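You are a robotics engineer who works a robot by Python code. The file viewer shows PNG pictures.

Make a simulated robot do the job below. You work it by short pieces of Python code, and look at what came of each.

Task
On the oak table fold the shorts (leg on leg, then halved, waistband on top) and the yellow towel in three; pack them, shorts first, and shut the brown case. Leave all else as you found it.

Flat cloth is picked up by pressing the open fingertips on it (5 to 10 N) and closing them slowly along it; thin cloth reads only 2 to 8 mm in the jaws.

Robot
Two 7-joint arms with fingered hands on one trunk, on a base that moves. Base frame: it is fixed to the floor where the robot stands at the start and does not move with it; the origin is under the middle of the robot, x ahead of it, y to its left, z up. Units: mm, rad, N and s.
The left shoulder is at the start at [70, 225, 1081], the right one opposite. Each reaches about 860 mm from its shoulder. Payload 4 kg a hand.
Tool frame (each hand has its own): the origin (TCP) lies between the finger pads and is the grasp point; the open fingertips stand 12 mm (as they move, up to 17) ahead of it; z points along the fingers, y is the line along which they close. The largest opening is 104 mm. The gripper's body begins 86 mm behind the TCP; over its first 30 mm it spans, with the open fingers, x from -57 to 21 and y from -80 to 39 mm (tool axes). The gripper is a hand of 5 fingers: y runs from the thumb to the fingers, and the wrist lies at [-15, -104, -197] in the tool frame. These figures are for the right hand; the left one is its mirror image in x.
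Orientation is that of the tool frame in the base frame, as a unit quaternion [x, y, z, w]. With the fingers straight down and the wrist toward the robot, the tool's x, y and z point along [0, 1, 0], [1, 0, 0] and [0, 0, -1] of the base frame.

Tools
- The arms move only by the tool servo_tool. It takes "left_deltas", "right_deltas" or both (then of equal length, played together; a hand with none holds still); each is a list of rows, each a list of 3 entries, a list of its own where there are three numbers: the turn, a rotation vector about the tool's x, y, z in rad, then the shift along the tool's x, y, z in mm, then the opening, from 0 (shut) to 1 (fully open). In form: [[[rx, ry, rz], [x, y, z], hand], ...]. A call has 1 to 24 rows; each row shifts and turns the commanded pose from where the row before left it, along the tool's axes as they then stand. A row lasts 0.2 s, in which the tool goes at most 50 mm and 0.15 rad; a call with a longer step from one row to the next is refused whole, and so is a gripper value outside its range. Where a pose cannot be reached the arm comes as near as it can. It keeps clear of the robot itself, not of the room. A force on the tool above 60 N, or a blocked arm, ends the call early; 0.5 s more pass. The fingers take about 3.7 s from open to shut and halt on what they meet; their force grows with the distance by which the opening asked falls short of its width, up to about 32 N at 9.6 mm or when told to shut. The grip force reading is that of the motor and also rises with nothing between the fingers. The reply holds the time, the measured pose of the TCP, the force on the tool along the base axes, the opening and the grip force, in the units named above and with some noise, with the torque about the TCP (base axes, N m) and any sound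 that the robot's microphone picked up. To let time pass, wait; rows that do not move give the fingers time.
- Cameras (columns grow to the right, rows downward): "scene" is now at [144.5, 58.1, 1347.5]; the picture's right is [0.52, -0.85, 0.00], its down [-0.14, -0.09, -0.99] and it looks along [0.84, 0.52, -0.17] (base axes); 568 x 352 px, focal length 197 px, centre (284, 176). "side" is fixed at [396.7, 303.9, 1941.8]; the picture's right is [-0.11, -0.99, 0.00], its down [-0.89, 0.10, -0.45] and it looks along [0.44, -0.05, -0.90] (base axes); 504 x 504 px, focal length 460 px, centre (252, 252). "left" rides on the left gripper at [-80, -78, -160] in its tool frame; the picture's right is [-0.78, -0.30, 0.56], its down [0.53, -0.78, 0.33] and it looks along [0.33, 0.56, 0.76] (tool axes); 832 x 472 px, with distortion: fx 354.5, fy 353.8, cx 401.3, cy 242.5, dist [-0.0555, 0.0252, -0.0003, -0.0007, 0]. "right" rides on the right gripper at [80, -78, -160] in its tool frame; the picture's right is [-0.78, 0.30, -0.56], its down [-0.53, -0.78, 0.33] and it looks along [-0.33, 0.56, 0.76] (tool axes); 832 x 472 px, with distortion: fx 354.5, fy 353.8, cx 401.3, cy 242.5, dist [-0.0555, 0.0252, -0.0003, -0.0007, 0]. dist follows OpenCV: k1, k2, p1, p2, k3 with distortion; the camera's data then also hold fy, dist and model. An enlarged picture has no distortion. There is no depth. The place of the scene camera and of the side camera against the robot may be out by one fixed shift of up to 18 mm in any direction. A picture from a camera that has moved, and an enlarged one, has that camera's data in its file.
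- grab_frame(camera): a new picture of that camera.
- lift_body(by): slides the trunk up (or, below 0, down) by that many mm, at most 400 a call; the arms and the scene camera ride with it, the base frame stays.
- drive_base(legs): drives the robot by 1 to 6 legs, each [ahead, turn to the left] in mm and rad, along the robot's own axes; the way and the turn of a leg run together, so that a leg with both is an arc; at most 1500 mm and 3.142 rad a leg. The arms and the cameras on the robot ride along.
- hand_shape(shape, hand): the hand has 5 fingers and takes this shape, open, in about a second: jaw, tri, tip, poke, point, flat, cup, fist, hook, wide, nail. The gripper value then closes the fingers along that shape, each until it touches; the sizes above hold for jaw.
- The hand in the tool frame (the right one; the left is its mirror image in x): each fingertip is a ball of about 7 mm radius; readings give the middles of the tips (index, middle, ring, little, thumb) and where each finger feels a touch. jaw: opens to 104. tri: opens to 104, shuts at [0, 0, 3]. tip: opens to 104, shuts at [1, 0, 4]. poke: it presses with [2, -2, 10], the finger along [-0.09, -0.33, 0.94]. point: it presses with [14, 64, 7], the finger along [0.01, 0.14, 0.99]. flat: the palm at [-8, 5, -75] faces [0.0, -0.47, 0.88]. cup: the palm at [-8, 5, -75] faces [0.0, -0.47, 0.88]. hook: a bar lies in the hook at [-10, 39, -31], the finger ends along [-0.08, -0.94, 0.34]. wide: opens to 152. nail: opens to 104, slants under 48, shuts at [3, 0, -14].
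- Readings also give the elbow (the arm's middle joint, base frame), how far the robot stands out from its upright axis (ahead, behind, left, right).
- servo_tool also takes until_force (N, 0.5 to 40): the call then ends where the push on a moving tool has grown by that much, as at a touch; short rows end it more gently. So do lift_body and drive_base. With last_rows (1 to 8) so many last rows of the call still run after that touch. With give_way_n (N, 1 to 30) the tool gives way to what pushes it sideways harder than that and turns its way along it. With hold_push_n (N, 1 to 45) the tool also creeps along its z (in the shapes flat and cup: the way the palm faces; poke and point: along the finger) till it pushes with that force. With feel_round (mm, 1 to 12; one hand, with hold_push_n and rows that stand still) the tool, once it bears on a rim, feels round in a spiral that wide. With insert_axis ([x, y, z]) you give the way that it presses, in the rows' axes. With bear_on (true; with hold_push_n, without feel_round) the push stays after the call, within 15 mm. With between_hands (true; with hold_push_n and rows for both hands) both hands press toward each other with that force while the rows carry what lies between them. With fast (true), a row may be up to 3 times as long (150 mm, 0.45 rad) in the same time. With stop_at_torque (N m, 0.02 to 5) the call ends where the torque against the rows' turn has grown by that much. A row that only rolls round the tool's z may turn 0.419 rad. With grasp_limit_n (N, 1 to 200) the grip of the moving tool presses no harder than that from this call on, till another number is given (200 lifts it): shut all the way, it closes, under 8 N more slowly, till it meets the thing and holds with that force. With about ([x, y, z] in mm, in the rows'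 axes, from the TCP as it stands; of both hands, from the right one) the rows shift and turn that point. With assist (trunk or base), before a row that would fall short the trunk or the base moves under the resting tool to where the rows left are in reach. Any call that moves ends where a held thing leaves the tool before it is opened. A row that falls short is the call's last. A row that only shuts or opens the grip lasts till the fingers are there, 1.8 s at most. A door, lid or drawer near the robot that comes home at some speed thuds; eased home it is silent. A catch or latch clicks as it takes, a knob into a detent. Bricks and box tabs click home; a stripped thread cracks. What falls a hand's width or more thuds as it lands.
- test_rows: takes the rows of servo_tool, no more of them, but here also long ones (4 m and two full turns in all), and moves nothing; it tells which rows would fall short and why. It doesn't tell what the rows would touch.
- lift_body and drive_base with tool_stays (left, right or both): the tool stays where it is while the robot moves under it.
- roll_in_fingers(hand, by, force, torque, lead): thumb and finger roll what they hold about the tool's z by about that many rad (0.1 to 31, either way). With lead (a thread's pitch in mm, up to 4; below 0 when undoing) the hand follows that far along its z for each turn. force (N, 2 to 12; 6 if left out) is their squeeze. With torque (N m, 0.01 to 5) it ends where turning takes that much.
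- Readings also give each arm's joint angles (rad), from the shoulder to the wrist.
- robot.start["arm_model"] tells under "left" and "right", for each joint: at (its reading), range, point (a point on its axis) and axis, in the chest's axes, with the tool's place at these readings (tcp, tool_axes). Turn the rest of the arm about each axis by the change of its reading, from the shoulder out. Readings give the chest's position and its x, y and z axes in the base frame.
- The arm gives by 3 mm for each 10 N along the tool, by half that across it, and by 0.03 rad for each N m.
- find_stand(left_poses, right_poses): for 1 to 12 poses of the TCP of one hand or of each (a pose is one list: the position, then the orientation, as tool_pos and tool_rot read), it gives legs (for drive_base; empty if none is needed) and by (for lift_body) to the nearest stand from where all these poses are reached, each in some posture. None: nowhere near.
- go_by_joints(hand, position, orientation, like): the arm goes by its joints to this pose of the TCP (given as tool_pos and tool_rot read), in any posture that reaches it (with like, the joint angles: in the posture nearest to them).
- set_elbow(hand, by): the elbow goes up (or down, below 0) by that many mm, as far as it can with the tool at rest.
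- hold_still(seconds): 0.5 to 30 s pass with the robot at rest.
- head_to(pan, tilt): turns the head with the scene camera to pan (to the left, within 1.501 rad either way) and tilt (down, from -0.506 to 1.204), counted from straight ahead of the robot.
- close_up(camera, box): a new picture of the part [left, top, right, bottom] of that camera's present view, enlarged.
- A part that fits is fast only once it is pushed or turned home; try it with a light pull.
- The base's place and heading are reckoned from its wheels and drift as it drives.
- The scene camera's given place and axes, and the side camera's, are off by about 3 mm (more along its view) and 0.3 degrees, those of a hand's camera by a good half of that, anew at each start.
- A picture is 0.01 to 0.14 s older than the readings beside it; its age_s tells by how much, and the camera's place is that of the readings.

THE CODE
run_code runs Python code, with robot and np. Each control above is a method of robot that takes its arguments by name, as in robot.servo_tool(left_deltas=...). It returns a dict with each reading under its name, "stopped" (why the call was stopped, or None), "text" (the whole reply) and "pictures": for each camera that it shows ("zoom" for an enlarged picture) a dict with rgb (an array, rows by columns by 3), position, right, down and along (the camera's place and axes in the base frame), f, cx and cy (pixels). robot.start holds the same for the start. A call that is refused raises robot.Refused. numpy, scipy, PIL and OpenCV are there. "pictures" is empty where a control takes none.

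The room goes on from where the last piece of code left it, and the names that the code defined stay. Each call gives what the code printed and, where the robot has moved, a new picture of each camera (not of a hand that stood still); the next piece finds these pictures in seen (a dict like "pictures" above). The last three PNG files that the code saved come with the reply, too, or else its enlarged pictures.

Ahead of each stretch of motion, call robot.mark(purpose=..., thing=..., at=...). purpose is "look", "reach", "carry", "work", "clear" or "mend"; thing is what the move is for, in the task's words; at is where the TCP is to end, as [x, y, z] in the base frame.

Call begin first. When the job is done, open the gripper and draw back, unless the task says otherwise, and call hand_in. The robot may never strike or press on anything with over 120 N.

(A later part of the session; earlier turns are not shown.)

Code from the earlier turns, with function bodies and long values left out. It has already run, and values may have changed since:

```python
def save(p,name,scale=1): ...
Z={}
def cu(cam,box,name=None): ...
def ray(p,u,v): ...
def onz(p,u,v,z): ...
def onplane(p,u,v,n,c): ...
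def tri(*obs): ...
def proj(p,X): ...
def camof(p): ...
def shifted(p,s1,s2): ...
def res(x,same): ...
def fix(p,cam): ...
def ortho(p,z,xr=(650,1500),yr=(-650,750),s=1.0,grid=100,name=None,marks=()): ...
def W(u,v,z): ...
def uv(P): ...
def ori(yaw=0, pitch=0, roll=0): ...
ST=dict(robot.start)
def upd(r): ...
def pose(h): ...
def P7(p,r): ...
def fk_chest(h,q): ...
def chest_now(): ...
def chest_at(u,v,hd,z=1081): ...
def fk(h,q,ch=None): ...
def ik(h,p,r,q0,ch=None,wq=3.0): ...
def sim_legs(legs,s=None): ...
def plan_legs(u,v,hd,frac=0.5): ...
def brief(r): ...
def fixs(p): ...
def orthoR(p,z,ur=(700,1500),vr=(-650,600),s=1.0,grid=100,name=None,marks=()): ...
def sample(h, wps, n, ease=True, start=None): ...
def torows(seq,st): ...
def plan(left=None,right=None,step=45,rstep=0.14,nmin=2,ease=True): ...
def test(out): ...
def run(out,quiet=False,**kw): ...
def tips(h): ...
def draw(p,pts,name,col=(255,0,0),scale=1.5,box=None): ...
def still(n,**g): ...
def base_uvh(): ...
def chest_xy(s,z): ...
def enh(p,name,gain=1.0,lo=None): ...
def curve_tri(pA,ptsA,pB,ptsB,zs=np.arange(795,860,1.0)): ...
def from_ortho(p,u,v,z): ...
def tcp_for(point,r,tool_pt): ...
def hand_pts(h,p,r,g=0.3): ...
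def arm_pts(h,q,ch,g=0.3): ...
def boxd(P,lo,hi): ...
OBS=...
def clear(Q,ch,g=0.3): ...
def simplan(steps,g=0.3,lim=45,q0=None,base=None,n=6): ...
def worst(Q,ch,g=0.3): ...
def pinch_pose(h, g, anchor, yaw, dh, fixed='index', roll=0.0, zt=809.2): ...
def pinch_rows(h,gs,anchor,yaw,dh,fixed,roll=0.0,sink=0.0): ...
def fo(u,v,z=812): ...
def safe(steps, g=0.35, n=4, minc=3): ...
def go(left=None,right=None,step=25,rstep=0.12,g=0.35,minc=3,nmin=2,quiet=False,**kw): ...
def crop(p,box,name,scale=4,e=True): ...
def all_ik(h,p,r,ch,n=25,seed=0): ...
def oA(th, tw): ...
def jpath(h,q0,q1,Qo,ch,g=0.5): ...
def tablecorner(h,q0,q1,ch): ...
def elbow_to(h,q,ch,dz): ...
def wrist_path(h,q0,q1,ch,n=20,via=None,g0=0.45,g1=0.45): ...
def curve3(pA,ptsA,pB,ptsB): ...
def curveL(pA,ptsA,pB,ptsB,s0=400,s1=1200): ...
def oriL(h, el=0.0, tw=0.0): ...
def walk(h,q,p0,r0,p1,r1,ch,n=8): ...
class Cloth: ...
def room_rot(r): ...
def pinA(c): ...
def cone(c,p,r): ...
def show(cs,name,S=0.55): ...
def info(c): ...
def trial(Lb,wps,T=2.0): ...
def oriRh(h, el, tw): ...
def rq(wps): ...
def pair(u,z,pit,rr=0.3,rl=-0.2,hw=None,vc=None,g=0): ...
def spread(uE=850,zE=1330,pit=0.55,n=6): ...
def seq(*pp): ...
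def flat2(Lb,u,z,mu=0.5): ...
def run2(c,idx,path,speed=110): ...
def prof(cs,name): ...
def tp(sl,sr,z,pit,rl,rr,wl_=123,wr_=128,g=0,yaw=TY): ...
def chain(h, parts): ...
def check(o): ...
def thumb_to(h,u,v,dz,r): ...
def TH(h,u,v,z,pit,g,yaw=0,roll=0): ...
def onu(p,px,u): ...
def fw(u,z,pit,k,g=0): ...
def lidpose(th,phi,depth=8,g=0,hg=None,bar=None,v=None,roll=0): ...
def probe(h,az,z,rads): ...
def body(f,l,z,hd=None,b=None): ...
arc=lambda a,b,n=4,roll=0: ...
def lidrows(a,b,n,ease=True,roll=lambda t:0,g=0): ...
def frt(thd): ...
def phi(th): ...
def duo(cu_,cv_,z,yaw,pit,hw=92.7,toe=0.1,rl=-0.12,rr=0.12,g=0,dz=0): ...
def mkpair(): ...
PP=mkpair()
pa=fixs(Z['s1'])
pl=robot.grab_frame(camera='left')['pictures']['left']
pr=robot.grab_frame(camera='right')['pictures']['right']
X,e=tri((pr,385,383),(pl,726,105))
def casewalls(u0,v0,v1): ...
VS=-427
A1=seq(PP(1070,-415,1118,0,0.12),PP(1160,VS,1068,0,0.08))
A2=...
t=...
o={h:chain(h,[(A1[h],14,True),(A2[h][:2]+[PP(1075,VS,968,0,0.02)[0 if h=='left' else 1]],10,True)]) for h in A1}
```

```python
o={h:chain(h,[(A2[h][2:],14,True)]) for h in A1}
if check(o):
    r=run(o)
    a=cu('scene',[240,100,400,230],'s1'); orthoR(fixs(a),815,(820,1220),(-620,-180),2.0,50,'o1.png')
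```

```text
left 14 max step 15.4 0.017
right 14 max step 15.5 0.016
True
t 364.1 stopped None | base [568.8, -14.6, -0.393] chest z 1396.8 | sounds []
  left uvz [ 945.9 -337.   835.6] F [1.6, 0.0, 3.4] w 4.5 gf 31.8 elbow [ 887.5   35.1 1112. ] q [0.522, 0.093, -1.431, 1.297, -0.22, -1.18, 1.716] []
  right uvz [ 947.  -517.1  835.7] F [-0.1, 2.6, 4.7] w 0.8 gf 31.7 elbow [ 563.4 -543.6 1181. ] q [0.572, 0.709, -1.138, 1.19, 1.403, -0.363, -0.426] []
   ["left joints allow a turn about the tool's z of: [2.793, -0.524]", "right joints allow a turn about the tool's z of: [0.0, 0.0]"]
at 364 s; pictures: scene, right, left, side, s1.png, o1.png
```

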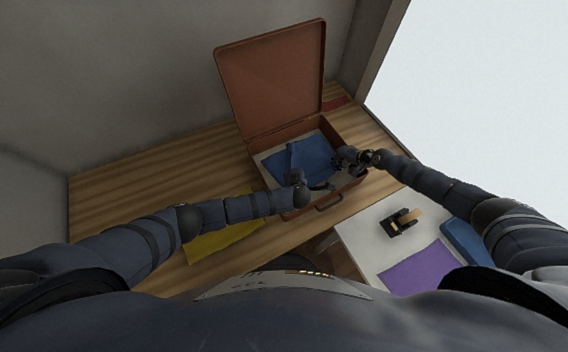

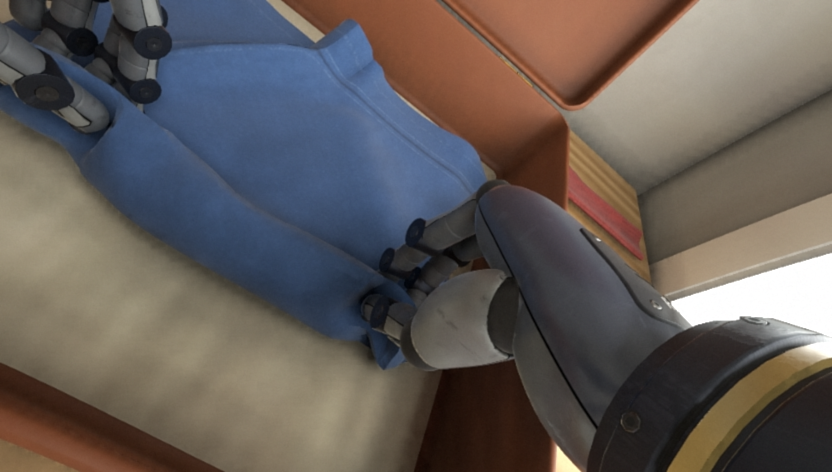

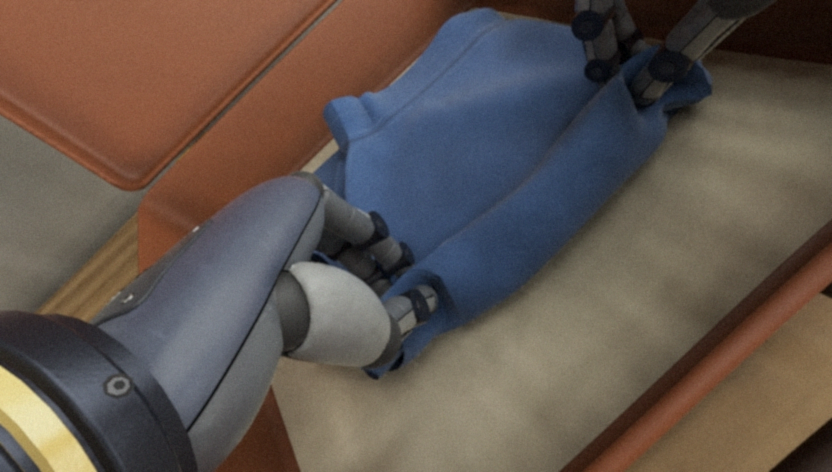

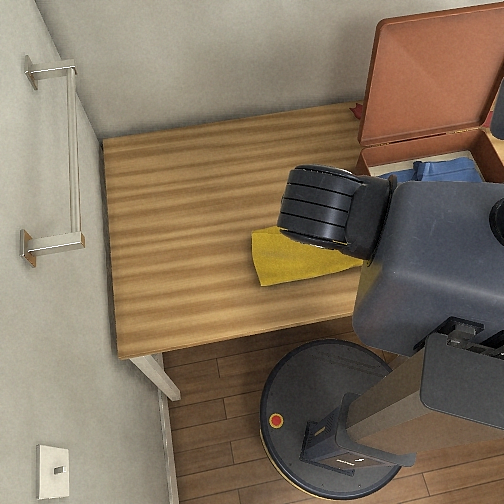

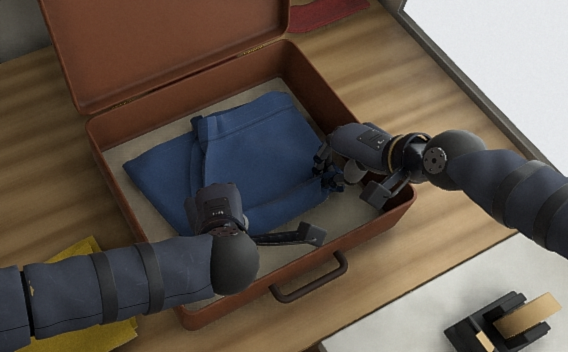

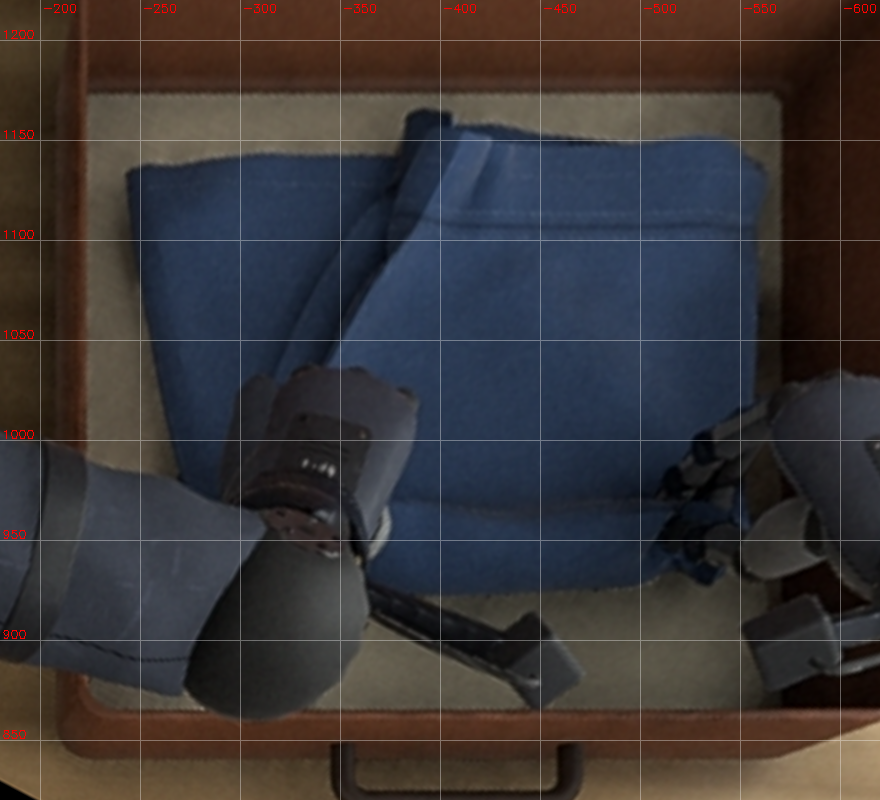

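```python
r1=PP(938,VS,837,0,-0.17,g=0.2); r2=PP(936,VS,860,0,-0.17,g=0.3); r3=PP(950,VS+25,935,0,-0.15,g=0.4,spread=6); r4=PP(970,VS+90,965,0,-0.18,g=0.45,spread=12)
ok=safe([('servo',seq(r1,r2,r3,r4))],g=0.3,minc=0)
o={h:chain(h,[([r1[i]],4,False),([r2[i],r3[i],r4[i]],10,True)]) for i,h in enumerate(('left','right'))}
robot.mark(purpose='clear',thing='folded shorts',at=[float(x) for x in r4[1][0]])
if ok and check(o):
    r=run(o)
    a=cu('scene',[240,100,400,230],'s1'); orthoR(fixs(a),815,(820,1220),(-620,-180),2.0,50,'o1.png')
```

```text
servo base [ 565.3  -64.5 1396.8] -0.481 near: {'l:cfront': 20, 'r:cfront': 17, 'r:cright': 9}
    left tcp [ 970. -235.  965.] elb [ 939.  146. 1144.] wr [ 870. -157. 1149.] err 0.0 q [ 0.56  0.48 -1.33  1.98 -0.06 -1.47  1.57]
    right tcp [ 970. -439.  965.] elb [ 557. -559. 1200.] wr [ 855. -484. 1152.] err 0.0 q [ 0.62  0.77 -1.03  1.7   0.83 -0.73  0.28]
left 14 max step 25.4 0.009
right 14 max step 23.5 0.009
True
t 367.4 stopped None | base [568.7, -14.6, -0.393] chest z 1397.1 | sounds []
  left uvz [ 969.5 -235.   963.6] F [-0.5, 0.0, 1.1] w 45.0 gf 0.1 elbow [ 941.5  145.8 1144. ] q [0.559, 0.478, -1.342, 1.984, -0.075, -1.475, 1.58] []
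  right uvz [ 970.6 -439.6  964.2] F [-0.3, 1.2, 1.3] w 46.2 gf 0.1 elbow [ 558.9 -560.3 1202. ] q [0.623, 0.775, -1.049, 1.702, 0.813, -0.728, 0.305] []
   ["left joints allow a turn about the tool's z of: [1.745, -0.873]", "right joints allow a turn about the tool's z of: [2.094, -2.967]"]
at 367 s; pictures: scene, right, left, side, s1.png, o1.png
```

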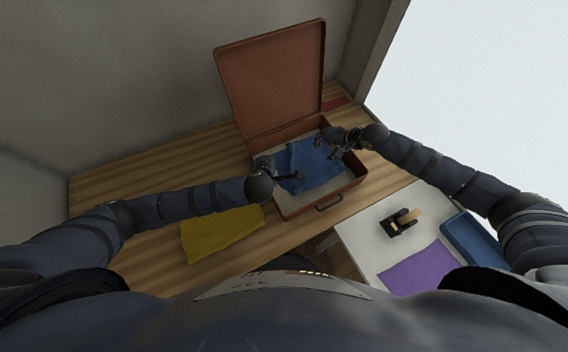

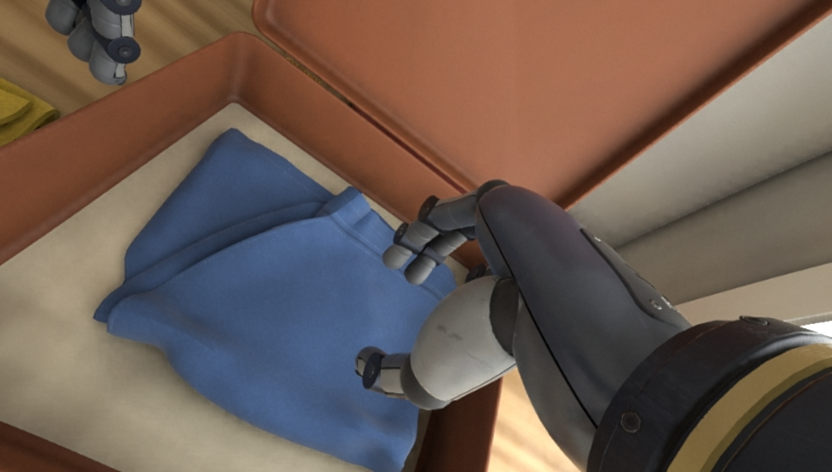

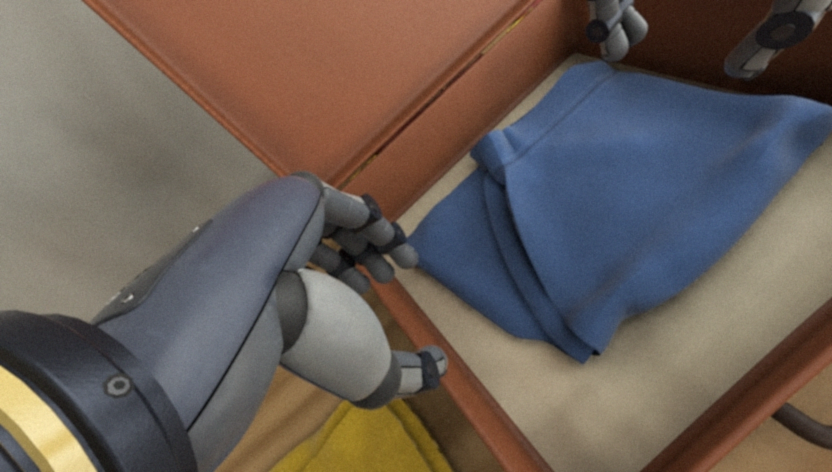

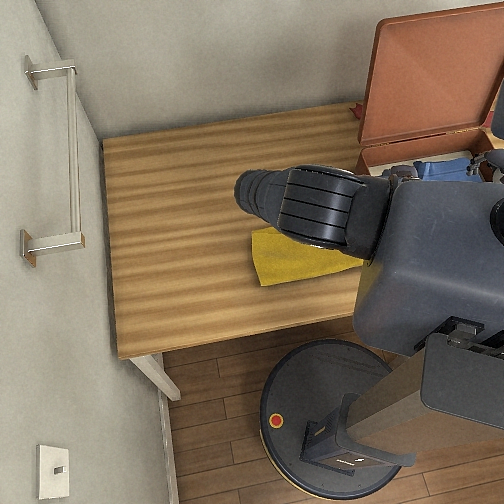

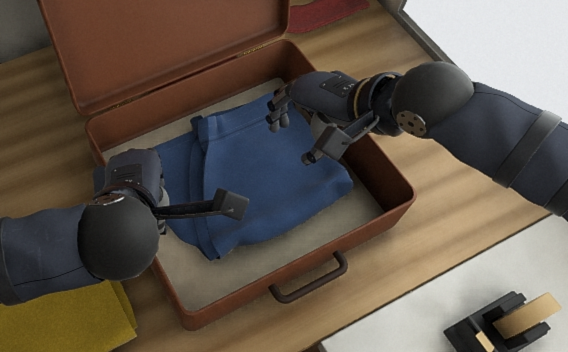

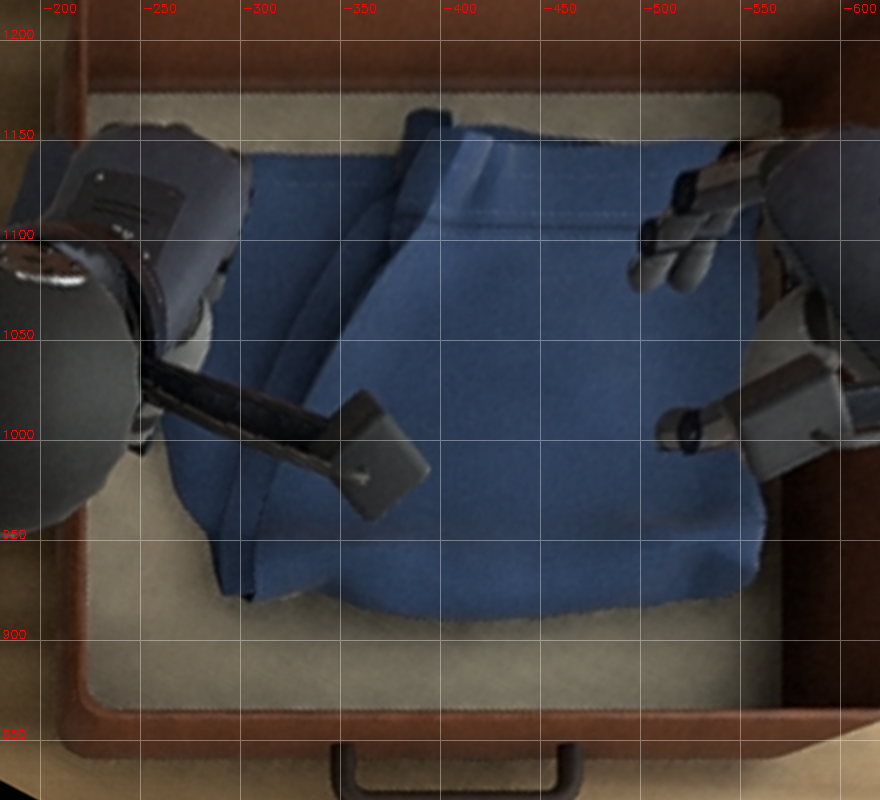

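```python
OBS['towel']=([865,-155,800],[1045,150,822])
def tw_(u,v,z,pit,g,hw=108,toe=0.08,ro=0.08): return duo(u,v,z,0,pit,hw=hw,toe=toe,rl=-ro,rr=ro,g=g)
wps=seq(tw_(995,-170,965,0.0,0.5,toe=0.12),tw_(1015,-35,925,-0.1,0.54),tw_(1022,-5,880,-0.15,0.55))
robot.mark(purpose='reach',thing='folded yellow towel',at=[float(x) for x in wps['right'][-1][0]])
r=go(**wps,step=35,g=0.5)
if r:
    cu('left',[300,130,830,470],'s1'); cu('right',[0,130,530,470],'s2'); a=cu('scene',[165,165,300,275],'s3')
```

```text
servo base [ 565.2  -64.5 1397.1] -0.481 near: {'l:towel': 41, 'r:towel': 41, 'r:cleft': 40, 'arms': 42}
    left tcp [1022.  103.  880.] elb [ 906.  365. 1298.] wr [ 951.  140. 1089.] err 0.0 q [ 0.27  1.31 -1.28  2.    0.07 -0.81  1.84]
    right tcp [1022. -113.  880.] elb [ 708. -340. 1127.] wr [ 951. -150. 1089.] err 0.0 q [ 0.58 -0.08 -1.27  1.22  0.27 -1.07  0.73]
t 370.7 stopped None | base [568.7, -14.6, -0.393] chest z 1396.8 | sounds []
  left uvz [1021.1  103.4  879.9] F [1.6, -1.0, 1.6] w 56.3 gf 0.0 elbow [ 906.7  366.7 1297. ] q [0.232, 1.307, -1.246, 2.007, 0.07, -0.822, 1.836] []
  right uvz [1020.6 -112.   881.8] F [-0.2, 1.0, 1.8] w 56.2 gf 0.0 elbow [ 717.9 -351.5 1134. ] q [0.63, -0.063, -1.344, 1.243, 0.321, -1.061, 0.787] []
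   ["left joints allow a turn about the tool's z of: [5.76, -2.094]", "right joints allow a turn about the tool's z of: [0.349, -1.396]"]
at 371 s; pictures: scene, right, left, side, s1.png, s2.png, s3.png
```

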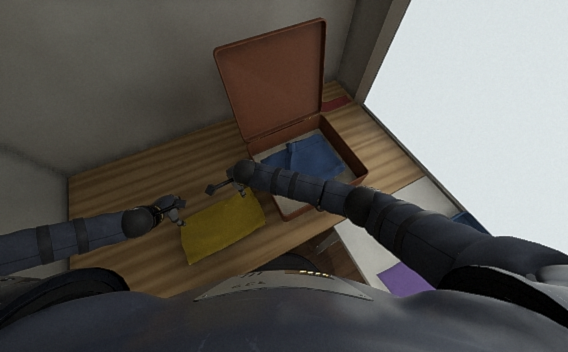

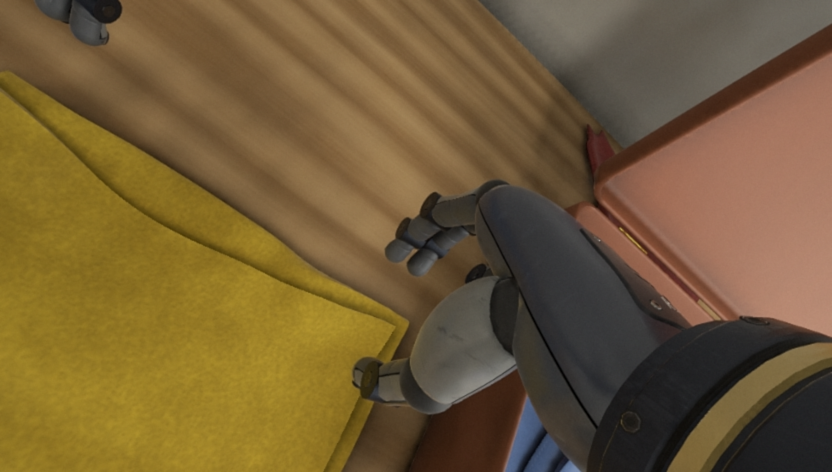

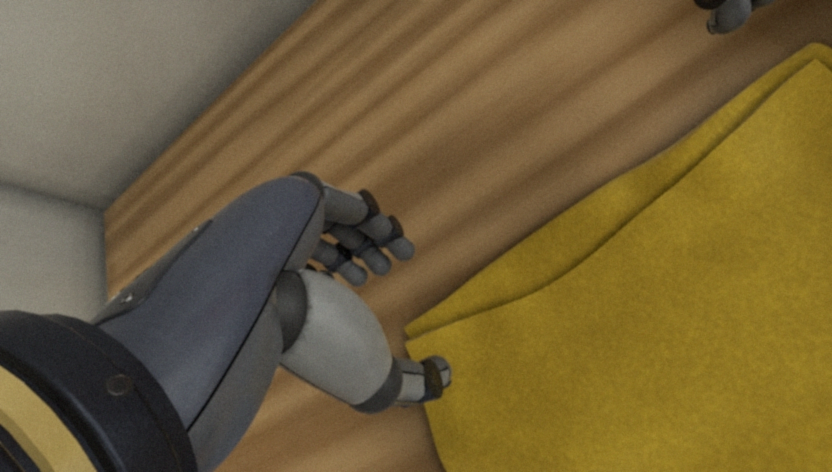

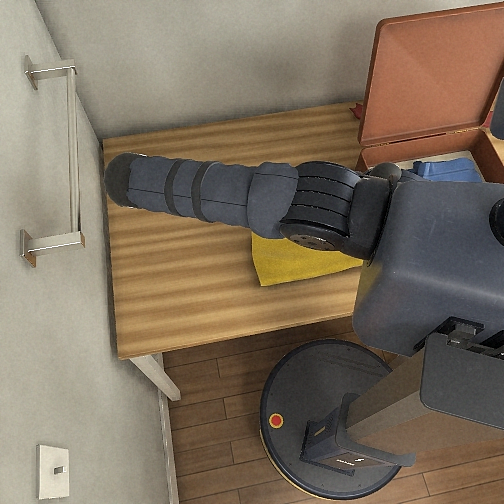

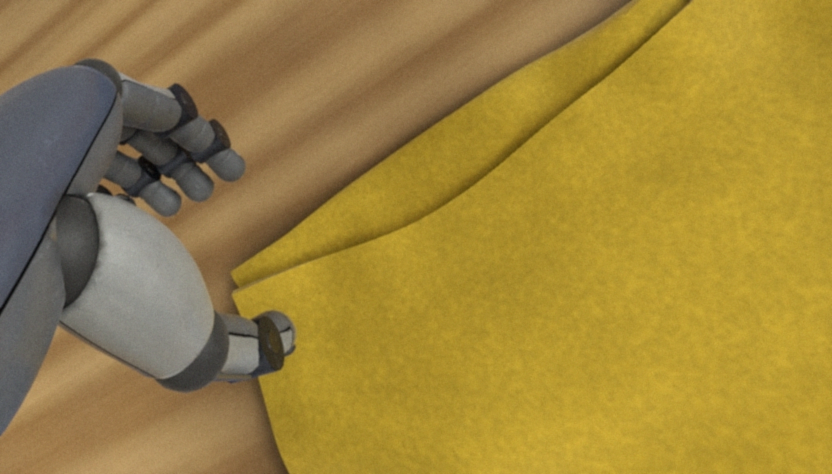

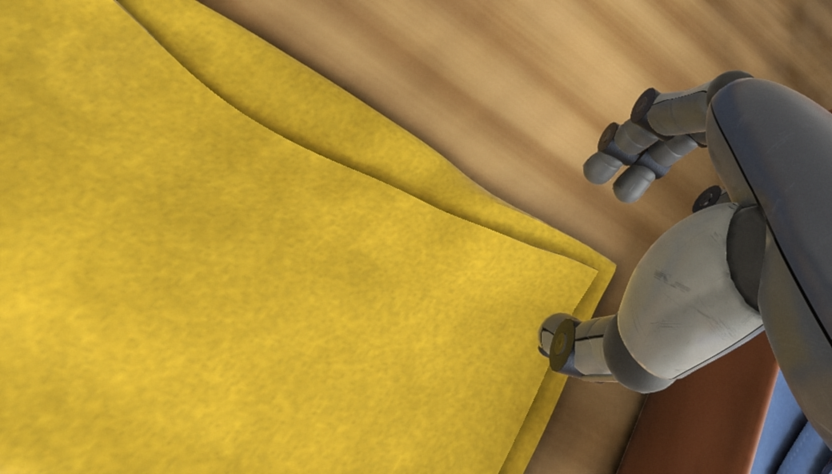

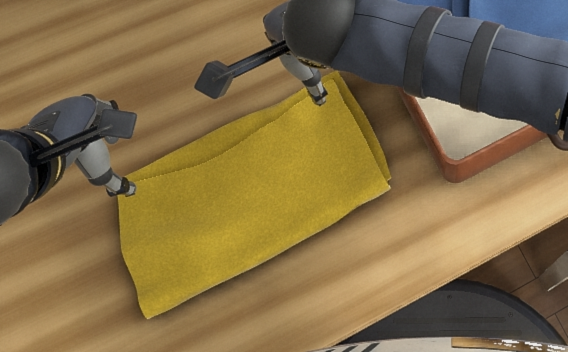

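```python
pl=robot.grab_frame(camera='left')['pictures']['left']; pr=robot.grab_frame(camera='right')['pictures']['right']
for nm,a_,b_ in[('crease L',(404,327),(2,72)),('top L',(406,342),None),('crease R',(815,43),(409,321)),('top R',(815,59),(395,325))]:
    if b_: X,e=tri((pl,*a_),(pr,*b_)); print(nm,uv(X),e)
print('L crease',[uv(onz(Z['s1'],*px,809)).round(0)[:2].tolist() for px in[(231,273),(280,238),(330,203),(400,153)]],'top',[uv(onz(Z['s1'],*px,817)).round(0)[:2].tolist() for px in[(233,292),(280,272),(330,254),(400,229)]])
print('R crease',[uv(onz(Z['s2'],*px,809)).round(0)[:2].tolist() for px in[(616,264),(560,231),(500,196),(440,153)]],'top',[uv(onz(Z['s2'],*px,817)).round(0)[:2].tolist() for px in[(598,271),(550,252),(500,232),(440,209)]])
for h in('left','right'): print(h,[uv(t).round(0).tolist() for t in tips(h)])
```

```text
crease L [1030.5  136.7  815. ] [1.4, 1.4]
crease R [1034.4 -144.5  831.9] [0.7, 0.7]
top R [1025.8 -135.   836. ] [0.3, 0.3]
L crease [[1033.0, 140.0], [1034.0, 105.0], [1035.0, 72.0], [1037.0, 29.0]] top [[1021.0, 140.0], [1017.0, 112.0], [1011.0, 85.0], [1004.0, 50.0]]
R crease [[1042.0, -154.0], [1040.0, -116.0], [1038.0, -78.0], [1039.0, -40.0]] top [[1031.0, -143.0], [1025.0, -115.0], [1020.0, -87.0], [1014.0, -56.0]]
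left [[1054.0, 93.0, 871.0], [1056.0, 112.0, 870.0], [1059.0, 128.0, 872.0], [1064.0, 144.0, 883.0], [985.0, 106.0, 882.0]]
right [[1054.0, -100.0, 874.0], [1056.0, -118.0, 872.0], [1024.0, -141.0, 935.0], [1024.0, -153.0, 942.0], [986.0, -115.0, 884.0]]
at 371 s; pictures: none, as the robot has not moved
```

```python
a=cu('left',[680,10,832,160],'s1'); b=cu('right',[290,260,440,410],'s2'); c=cu('scene',[225,175,275,235],'s3')
```

```text
at 371 s; pictures: s1.png, s2.png, s3.png
```

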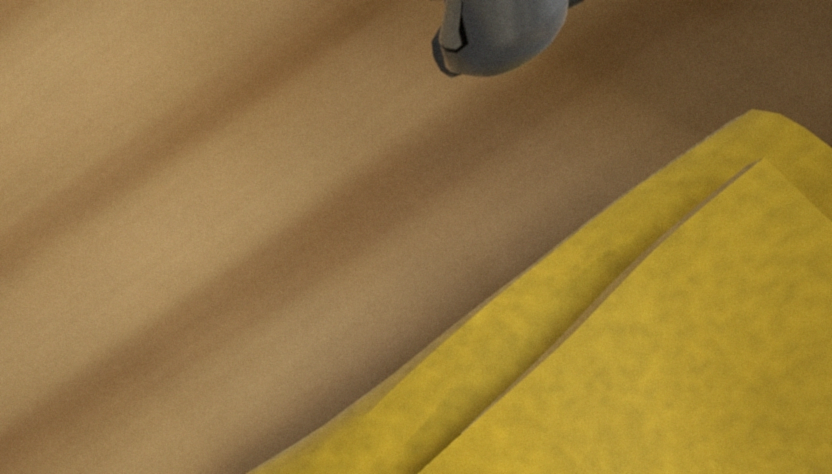

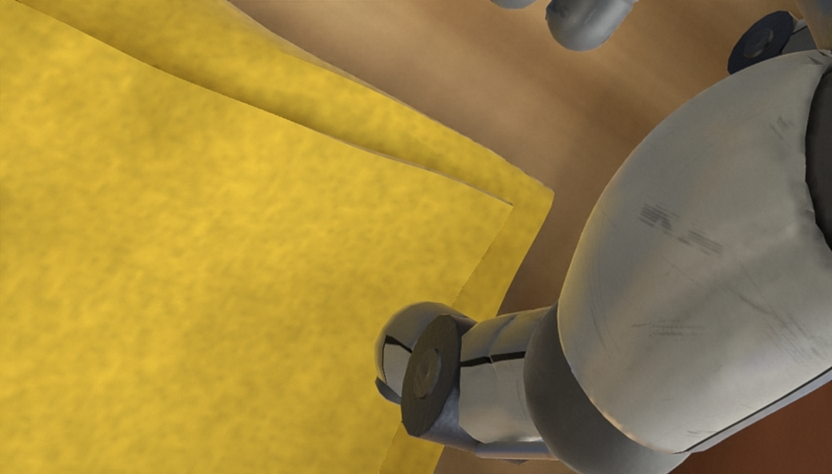

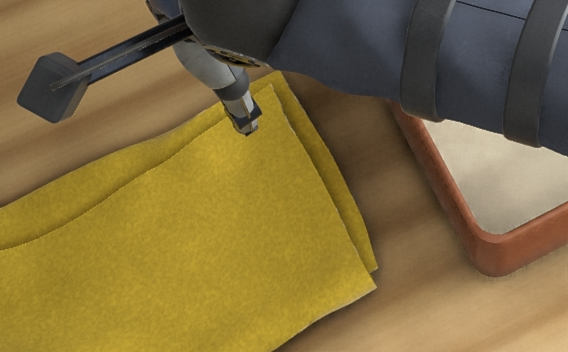

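```python
pl,pr,pa=Z['s1'],Z['s2'],fixs(Z['s3'])
for nm,ob in[('top R',[(pl,763,160),(pr,513,205),(pa,272,84)]),('top R lr',[(pl,763,160),(pr,513,205)]),('crease R',[(pl,765,112),(pr,554,193),(pa,279,70)]),('near R',[(pa,377,288)])]:
    if len(ob)>1: X,e=tri(*ob); print(nm,uv(X),e)
print(curveL(pr,[(400,160),(300,124),(150,67),(20,5)],pl,[(763,160),(700,205),(600,295),(500,400),(420,470)],150,350))
print(curveL(pr,[(480,148),(400,104),(300,52),(235,5)],pl,[(750,111),(650,172),(550,250),(450,330),(350,410),(250,470)],150,350))
```

```text
top R [1028.4 -141.6  826.1] [1.1, 1.9, 1.0]
top R lr [1026.2 -136.5  834. ] [0.3, 0.3]
crease R [1036.5 -150.1  824. ] [1.4, 1.9, 1.2]
[([1023.7, -111.6, 824.4], 0.0), ([1016.2, -86.9, 834.1], 0.0), ([1004.2, -55.1, 861.4], 19.0), ([994.2, -35.6, 898.9], 37.7)]
[([1045.8, -137.1, 792.8], 0.0), ([1038.7, -108.7, 809.7], 0.0), ([1037.9, -82.8, 802.7], 0.0), ([1037.7, -63.9, 806.2], 0.0)]
at 371 s; pictures: none, as the robot has not moved
```

```python
PY={'left':-0.05,'right':0.05}; PR={'left':-0.06,'right':0.06}; TA={'left':W(987,106,0),'right':W(992,-113,0)}
o={}
for h in PY:
    p,r=pinch_pose(h,0.45,TA[h],PY[h],-8.5,'thumb',PR[h],zt=816.0)
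    o[h]=chain(h,[([(p+[0,0,22],r,0.45)],4,False),([(p,r,0.45)],6,False)])
    print(h,uv(p),'index',uv(p+r.apply([6*(1 if h=='right' else -1),31,4.1])))
F0s={h:np.array(ST[h+'_contact_force']) for h in PY}
robot.mark(purpose='reach',thing='folded yellow towel',at=[float(x) for x in p])
if check(o):
    r=run(o,until_force=8)
    for h in PY: print(h,[uv(t).round(0).tolist() for t in tips(h)],np.array(ST[h+'_contact_force'])-F0s[h])
    cu('left',[250,170,600,450],'s1'); cu('right',[230,170,580,450],'s2')
```

```text
left [1018.2  104.6  815. ] index [1048.2   96.9  807.5]
right [1023.2 -111.6  815. ] index [1053.2 -103.9  807.5]
left 10 max step 10.8 0.011
right 10 max step 11.2 0.013
True
t 374.2 stopped None | base [568.8, -14.6, -0.393] chest z 1396.0 | sounds []
  left uvz [1018.7  103.9  816.2] F [0.1, 1.3, 5.7] w 46.6 gf 0.1 elbow [ 901.9  346.1 1249. ] q [0.201, 1.152, -1.293, 1.808, -0.089, -0.803, 1.944] [('left_touch', [None, [14.8, 29.2, 13.0], None, None, None])]
  right uvz [1023.2 -111.1  816.1] F [0.8, -0.6, 5.3] w 46.6 gf 0.2 elbow [ 730.5 -333.5 1140. ] q [0.658, -0.127, -1.532, 0.99, 0.293, -0.84, 0.96] [('right_touch', [None, [-12.8, 29.3, 12.6], None, None, None])]
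   ["left joints allow a turn about the tool's z of: [5.76, -2.443]", "right joints allow a turn about the tool's z of: [0.175, -0.524]"]
left [[1047.0, 96.0, 809.0], [1048.0, 113.0, 808.0], [1051.0, 129.0, 811.0], [1054.0, 146.0, 821.0], [988.0, 106.0, 817.0]] [-1.5  2.3  4.1]
right [[1052.0, -100.0, 809.0], [1054.0, -119.0, 808.0], [1024.0, -140.0, 871.0], [1024.0, -151.0, 875.0], [992.0, -113.0, 817.0]] [ 1.  -1.6  3.5]
at 374 s; pictures: scene, right, left, side, s1.png, s2.png
```

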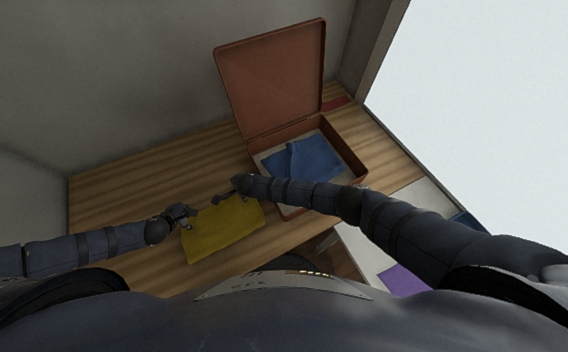

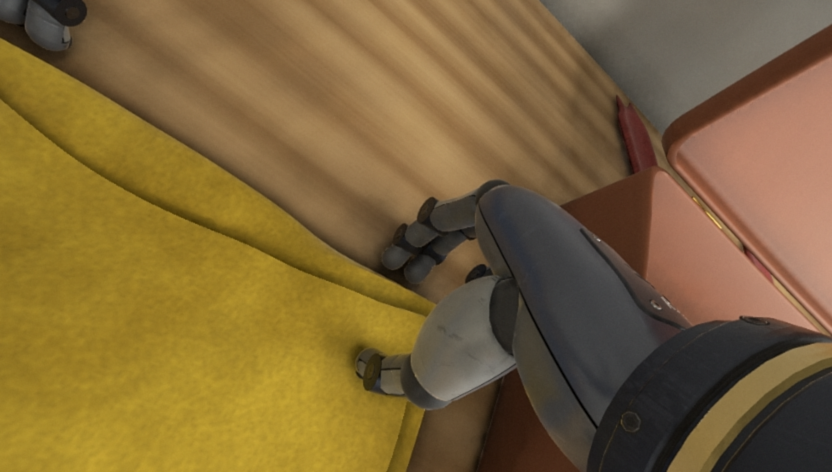

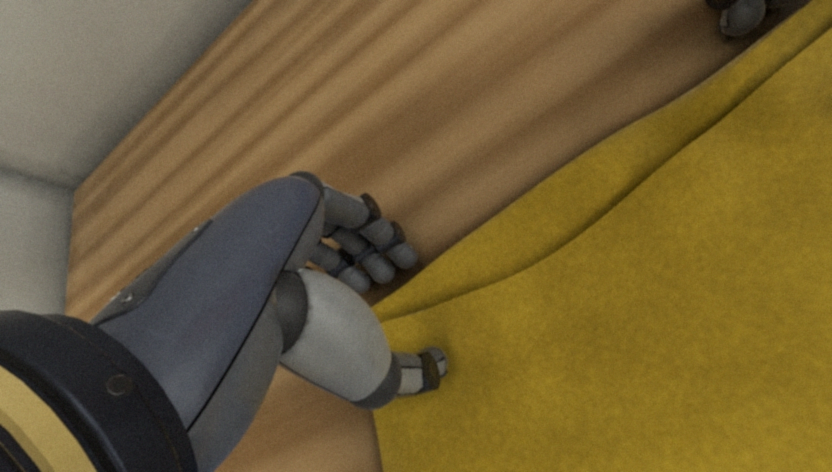

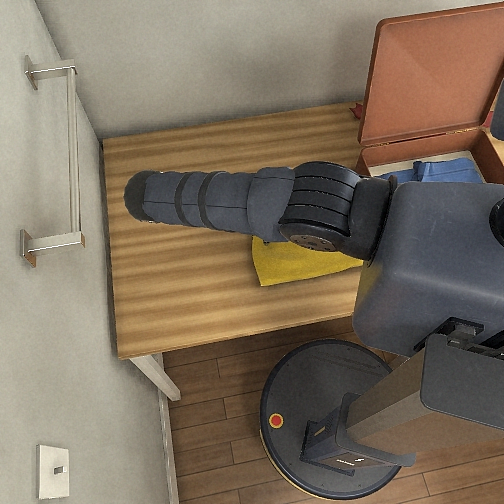

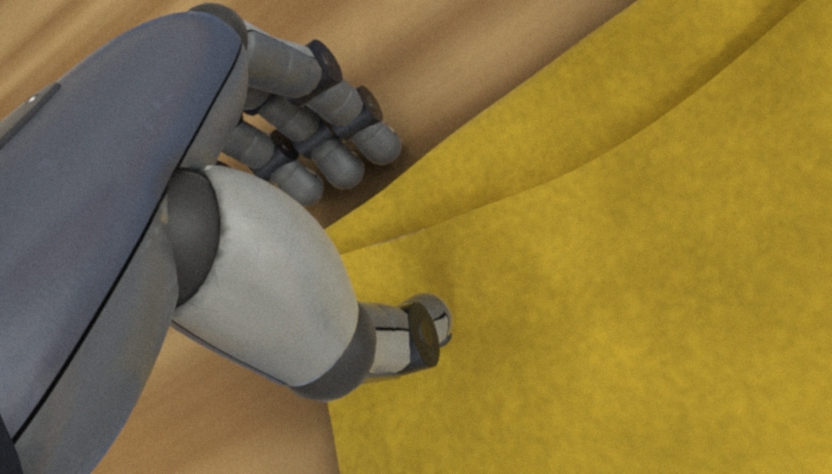

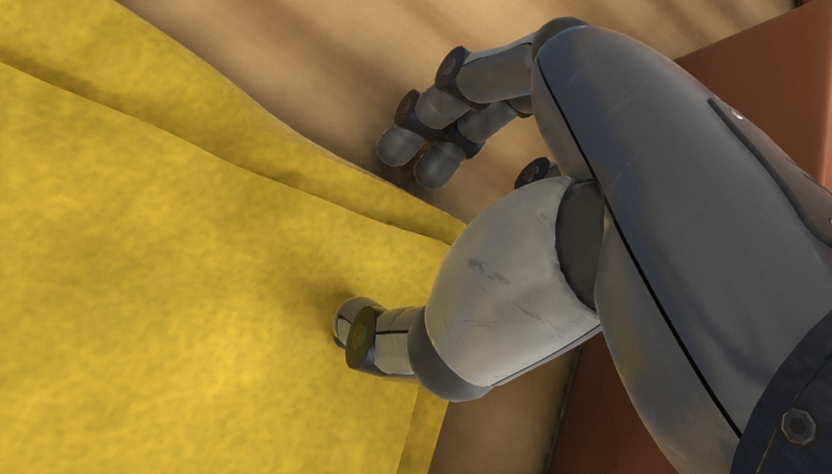

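```python
o={}
gs=[0.45]+list(np.linspace(0.43,0.09,11)); dhs=[-8.5,-7,-6]+[-6]*9
for h in PY:
    Ps=[pinch_pose(h,g,TA[h],PY[h],dh,'thumb',PR[h],zt=807.5-dh-0.5*min(i,2)) for i,(g,dh) in enumerate(zip(gs,dhs))]
    o[h]=torows([(p,r,g) for (p,r),g in zip(Ps[1:],gs[1:])],Ps[0])
if check(o):
    r=run(o)
    for h in PY: print(h,[uv(t).round(0).tolist() for t in tips(h)])
    cu('left',[250,170,600,450],'s1'); cu('right',[230,170,580,450],'s2')
```

```text
left 11 max step 2.0 0.026
right 11 max step 2.0 0.026
True
t 376.9 stopped None | base [568.7, -14.6, -0.393] chest z 1395.9 | sounds []
  left uvz [1001.5  104.7  815.1] F [4.8, 0.3, 9.3] w 12.2 gf 17.3 elbow [ 904.   346.9 1252. ] q [0.215, 1.164, -1.307, 1.827, 0.019, -0.787, 1.88] []
  right uvz [1006.  -110.3  815.8] F [2.7, 3.7, 8.3] w 11.0 gf 13.0 elbow [ 729.3 -336.4 1139. ] q [0.656, -0.119, -1.525, 1.019, 0.365, -0.904, 0.913] []
   ["left joints allow a turn about the tool's z of: [5.76, -2.443]", "right joints allow a turn about the tool's z of: [0.175, -1.047]"]
left [[1014.0, 97.0, 808.0], [1014.0, 116.0, 808.0], [1011.0, 132.0, 811.0], [1017.0, 147.0, 822.0], [997.0, 103.0, 816.0]]
right [[1016.0, -101.0, 811.0], [1017.0, -119.0, 810.0], [1015.0, -140.0, 879.0], [1016.0, -151.0, 883.0], [998.0, -109.0, 816.0]]
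at 377 s; pictures: scene, right, left, side, s1.png, s2.png
```

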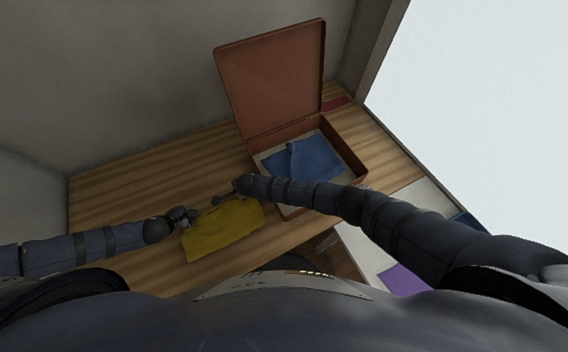

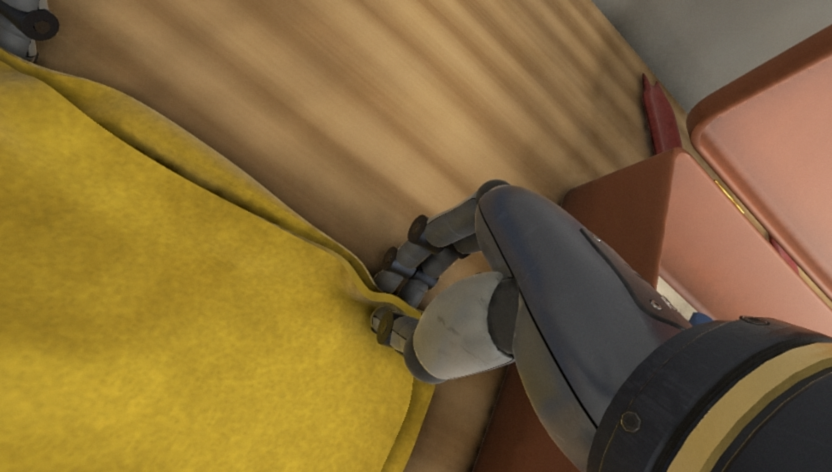

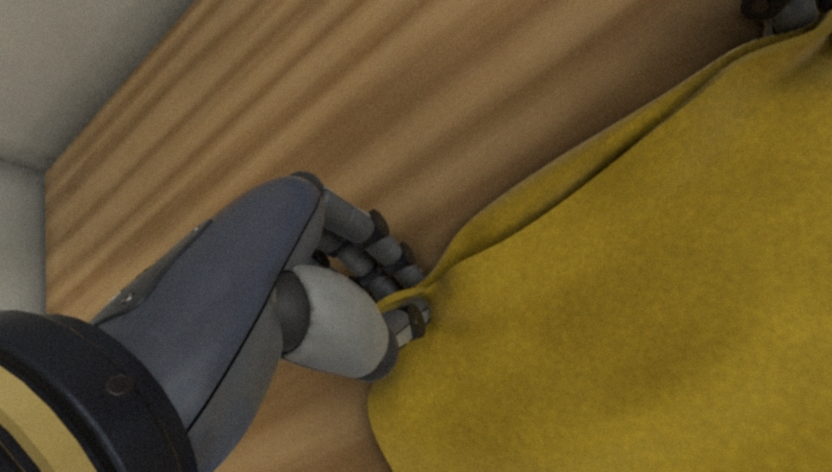

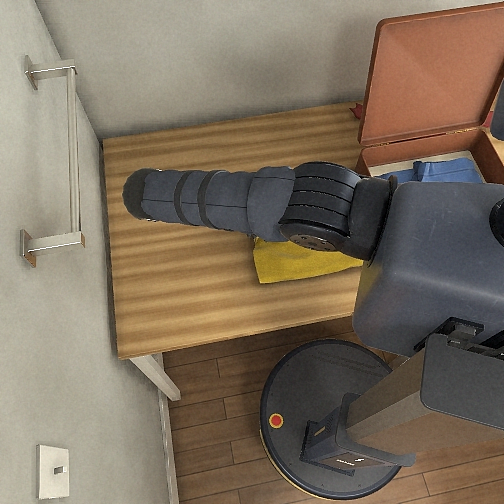

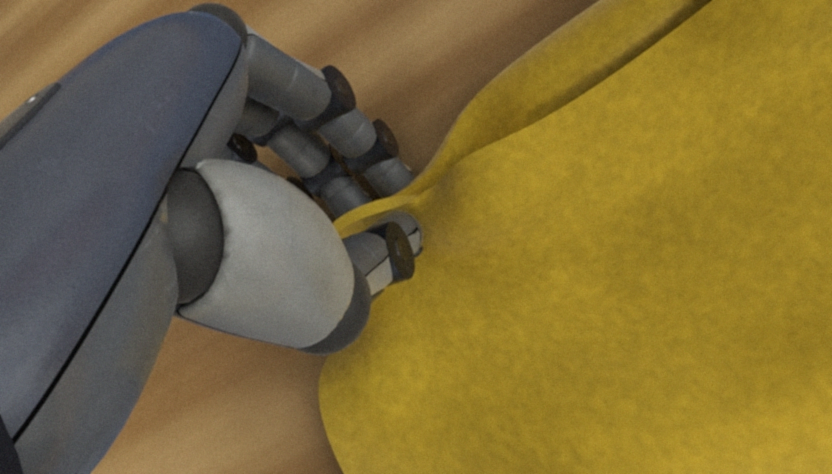

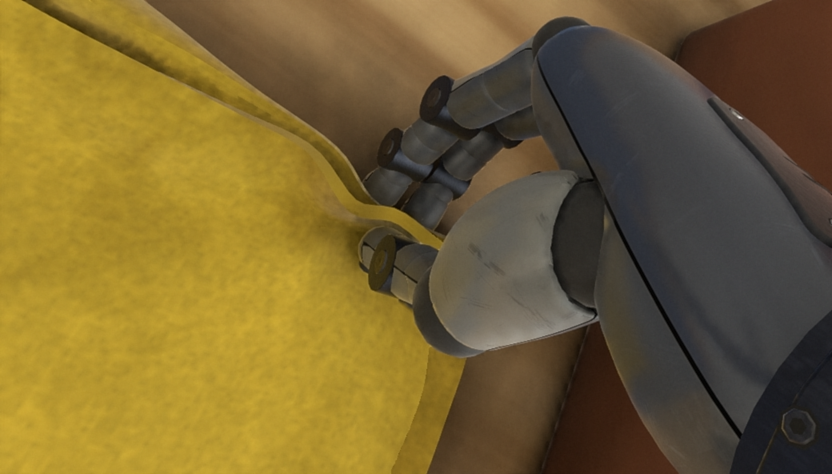

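```python
r=run(still(3,left=0.0,right=0.0))
w={h:[(pose(h)[0]+W(-2,0,20),pose(h)[1],0),(pose(h)[0]+W(-12,0,55),pose(h)[1],0)] for h in PY}
o=plan(**w,step=10)
robot.mark(purpose='carry',thing='folded yellow towel',at=[float(x) for x in w['right'][-1][0]])
if check(o):
    r=run(o)
    cu('left',[250,170,650,470],'s1'); cu('right',[180,130,580,450],'s2'); cu('scene',[165,165,300,275],'s3')
```

```text
t 378.1 stopped None | base [568.7, -14.6, -0.393] chest z 1396.0 | sounds []
  left uvz [1000.6  105.5  815.6] F [2.0, 0.2, 8.5] w 5.0 gf 31.6 elbow [ 904.1  347.9 1253. ] q [0.215, 1.166, -1.307, 1.829, 0.023, -0.787, 1.88] []
  right uvz [1005.6 -110.8  815.9] F [1.7, 1.7, 8.3] w 2.9 gf 32.4 elbow [ 729.3 -336.4 1139. ] q [0.656, -0.117, -1.525, 1.019, 0.365, -0.906, 0.913] []
   ["left joints allow a turn about the tool's z of: [5.76, -2.443]", "right joints allow a turn about the tool's z of: [0.175, -1.047]"]
left 8 max step 9.5 0.0
right 8 max step 9.5 0.0
True
t 380.7 stopped None | base [568.8, -14.6, -0.393] chest z 1396.9 | sounds []
  left uvz [987.7 104.7 867.4] F [1.2, 0.5, 0.2] w 2.6 gf 32.1 elbow [ 904.6  364.9 1288. ] q [0.208, 1.283, -1.285, 2.032, 0.061, -0.88, 1.874] []
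  right uvz [ 993.1 -112.2  868.2] F [-1.2, 3.8, 2.6] w 0.5 gf 32.0 elbow [ 727.4 -368.4 1145. ] q [0.696, -0.031, -1.508, 1.281, 0.386, -1.086, 0.955] []
   ["left joints allow a turn about the tool's z of: [5.76, -2.094]", "right joints allow a turn about the tool's z of: [0.524, -1.396]"]
at 381 s; pictures: scene, right, left, side, s1.png, s2.png, s3.png
```

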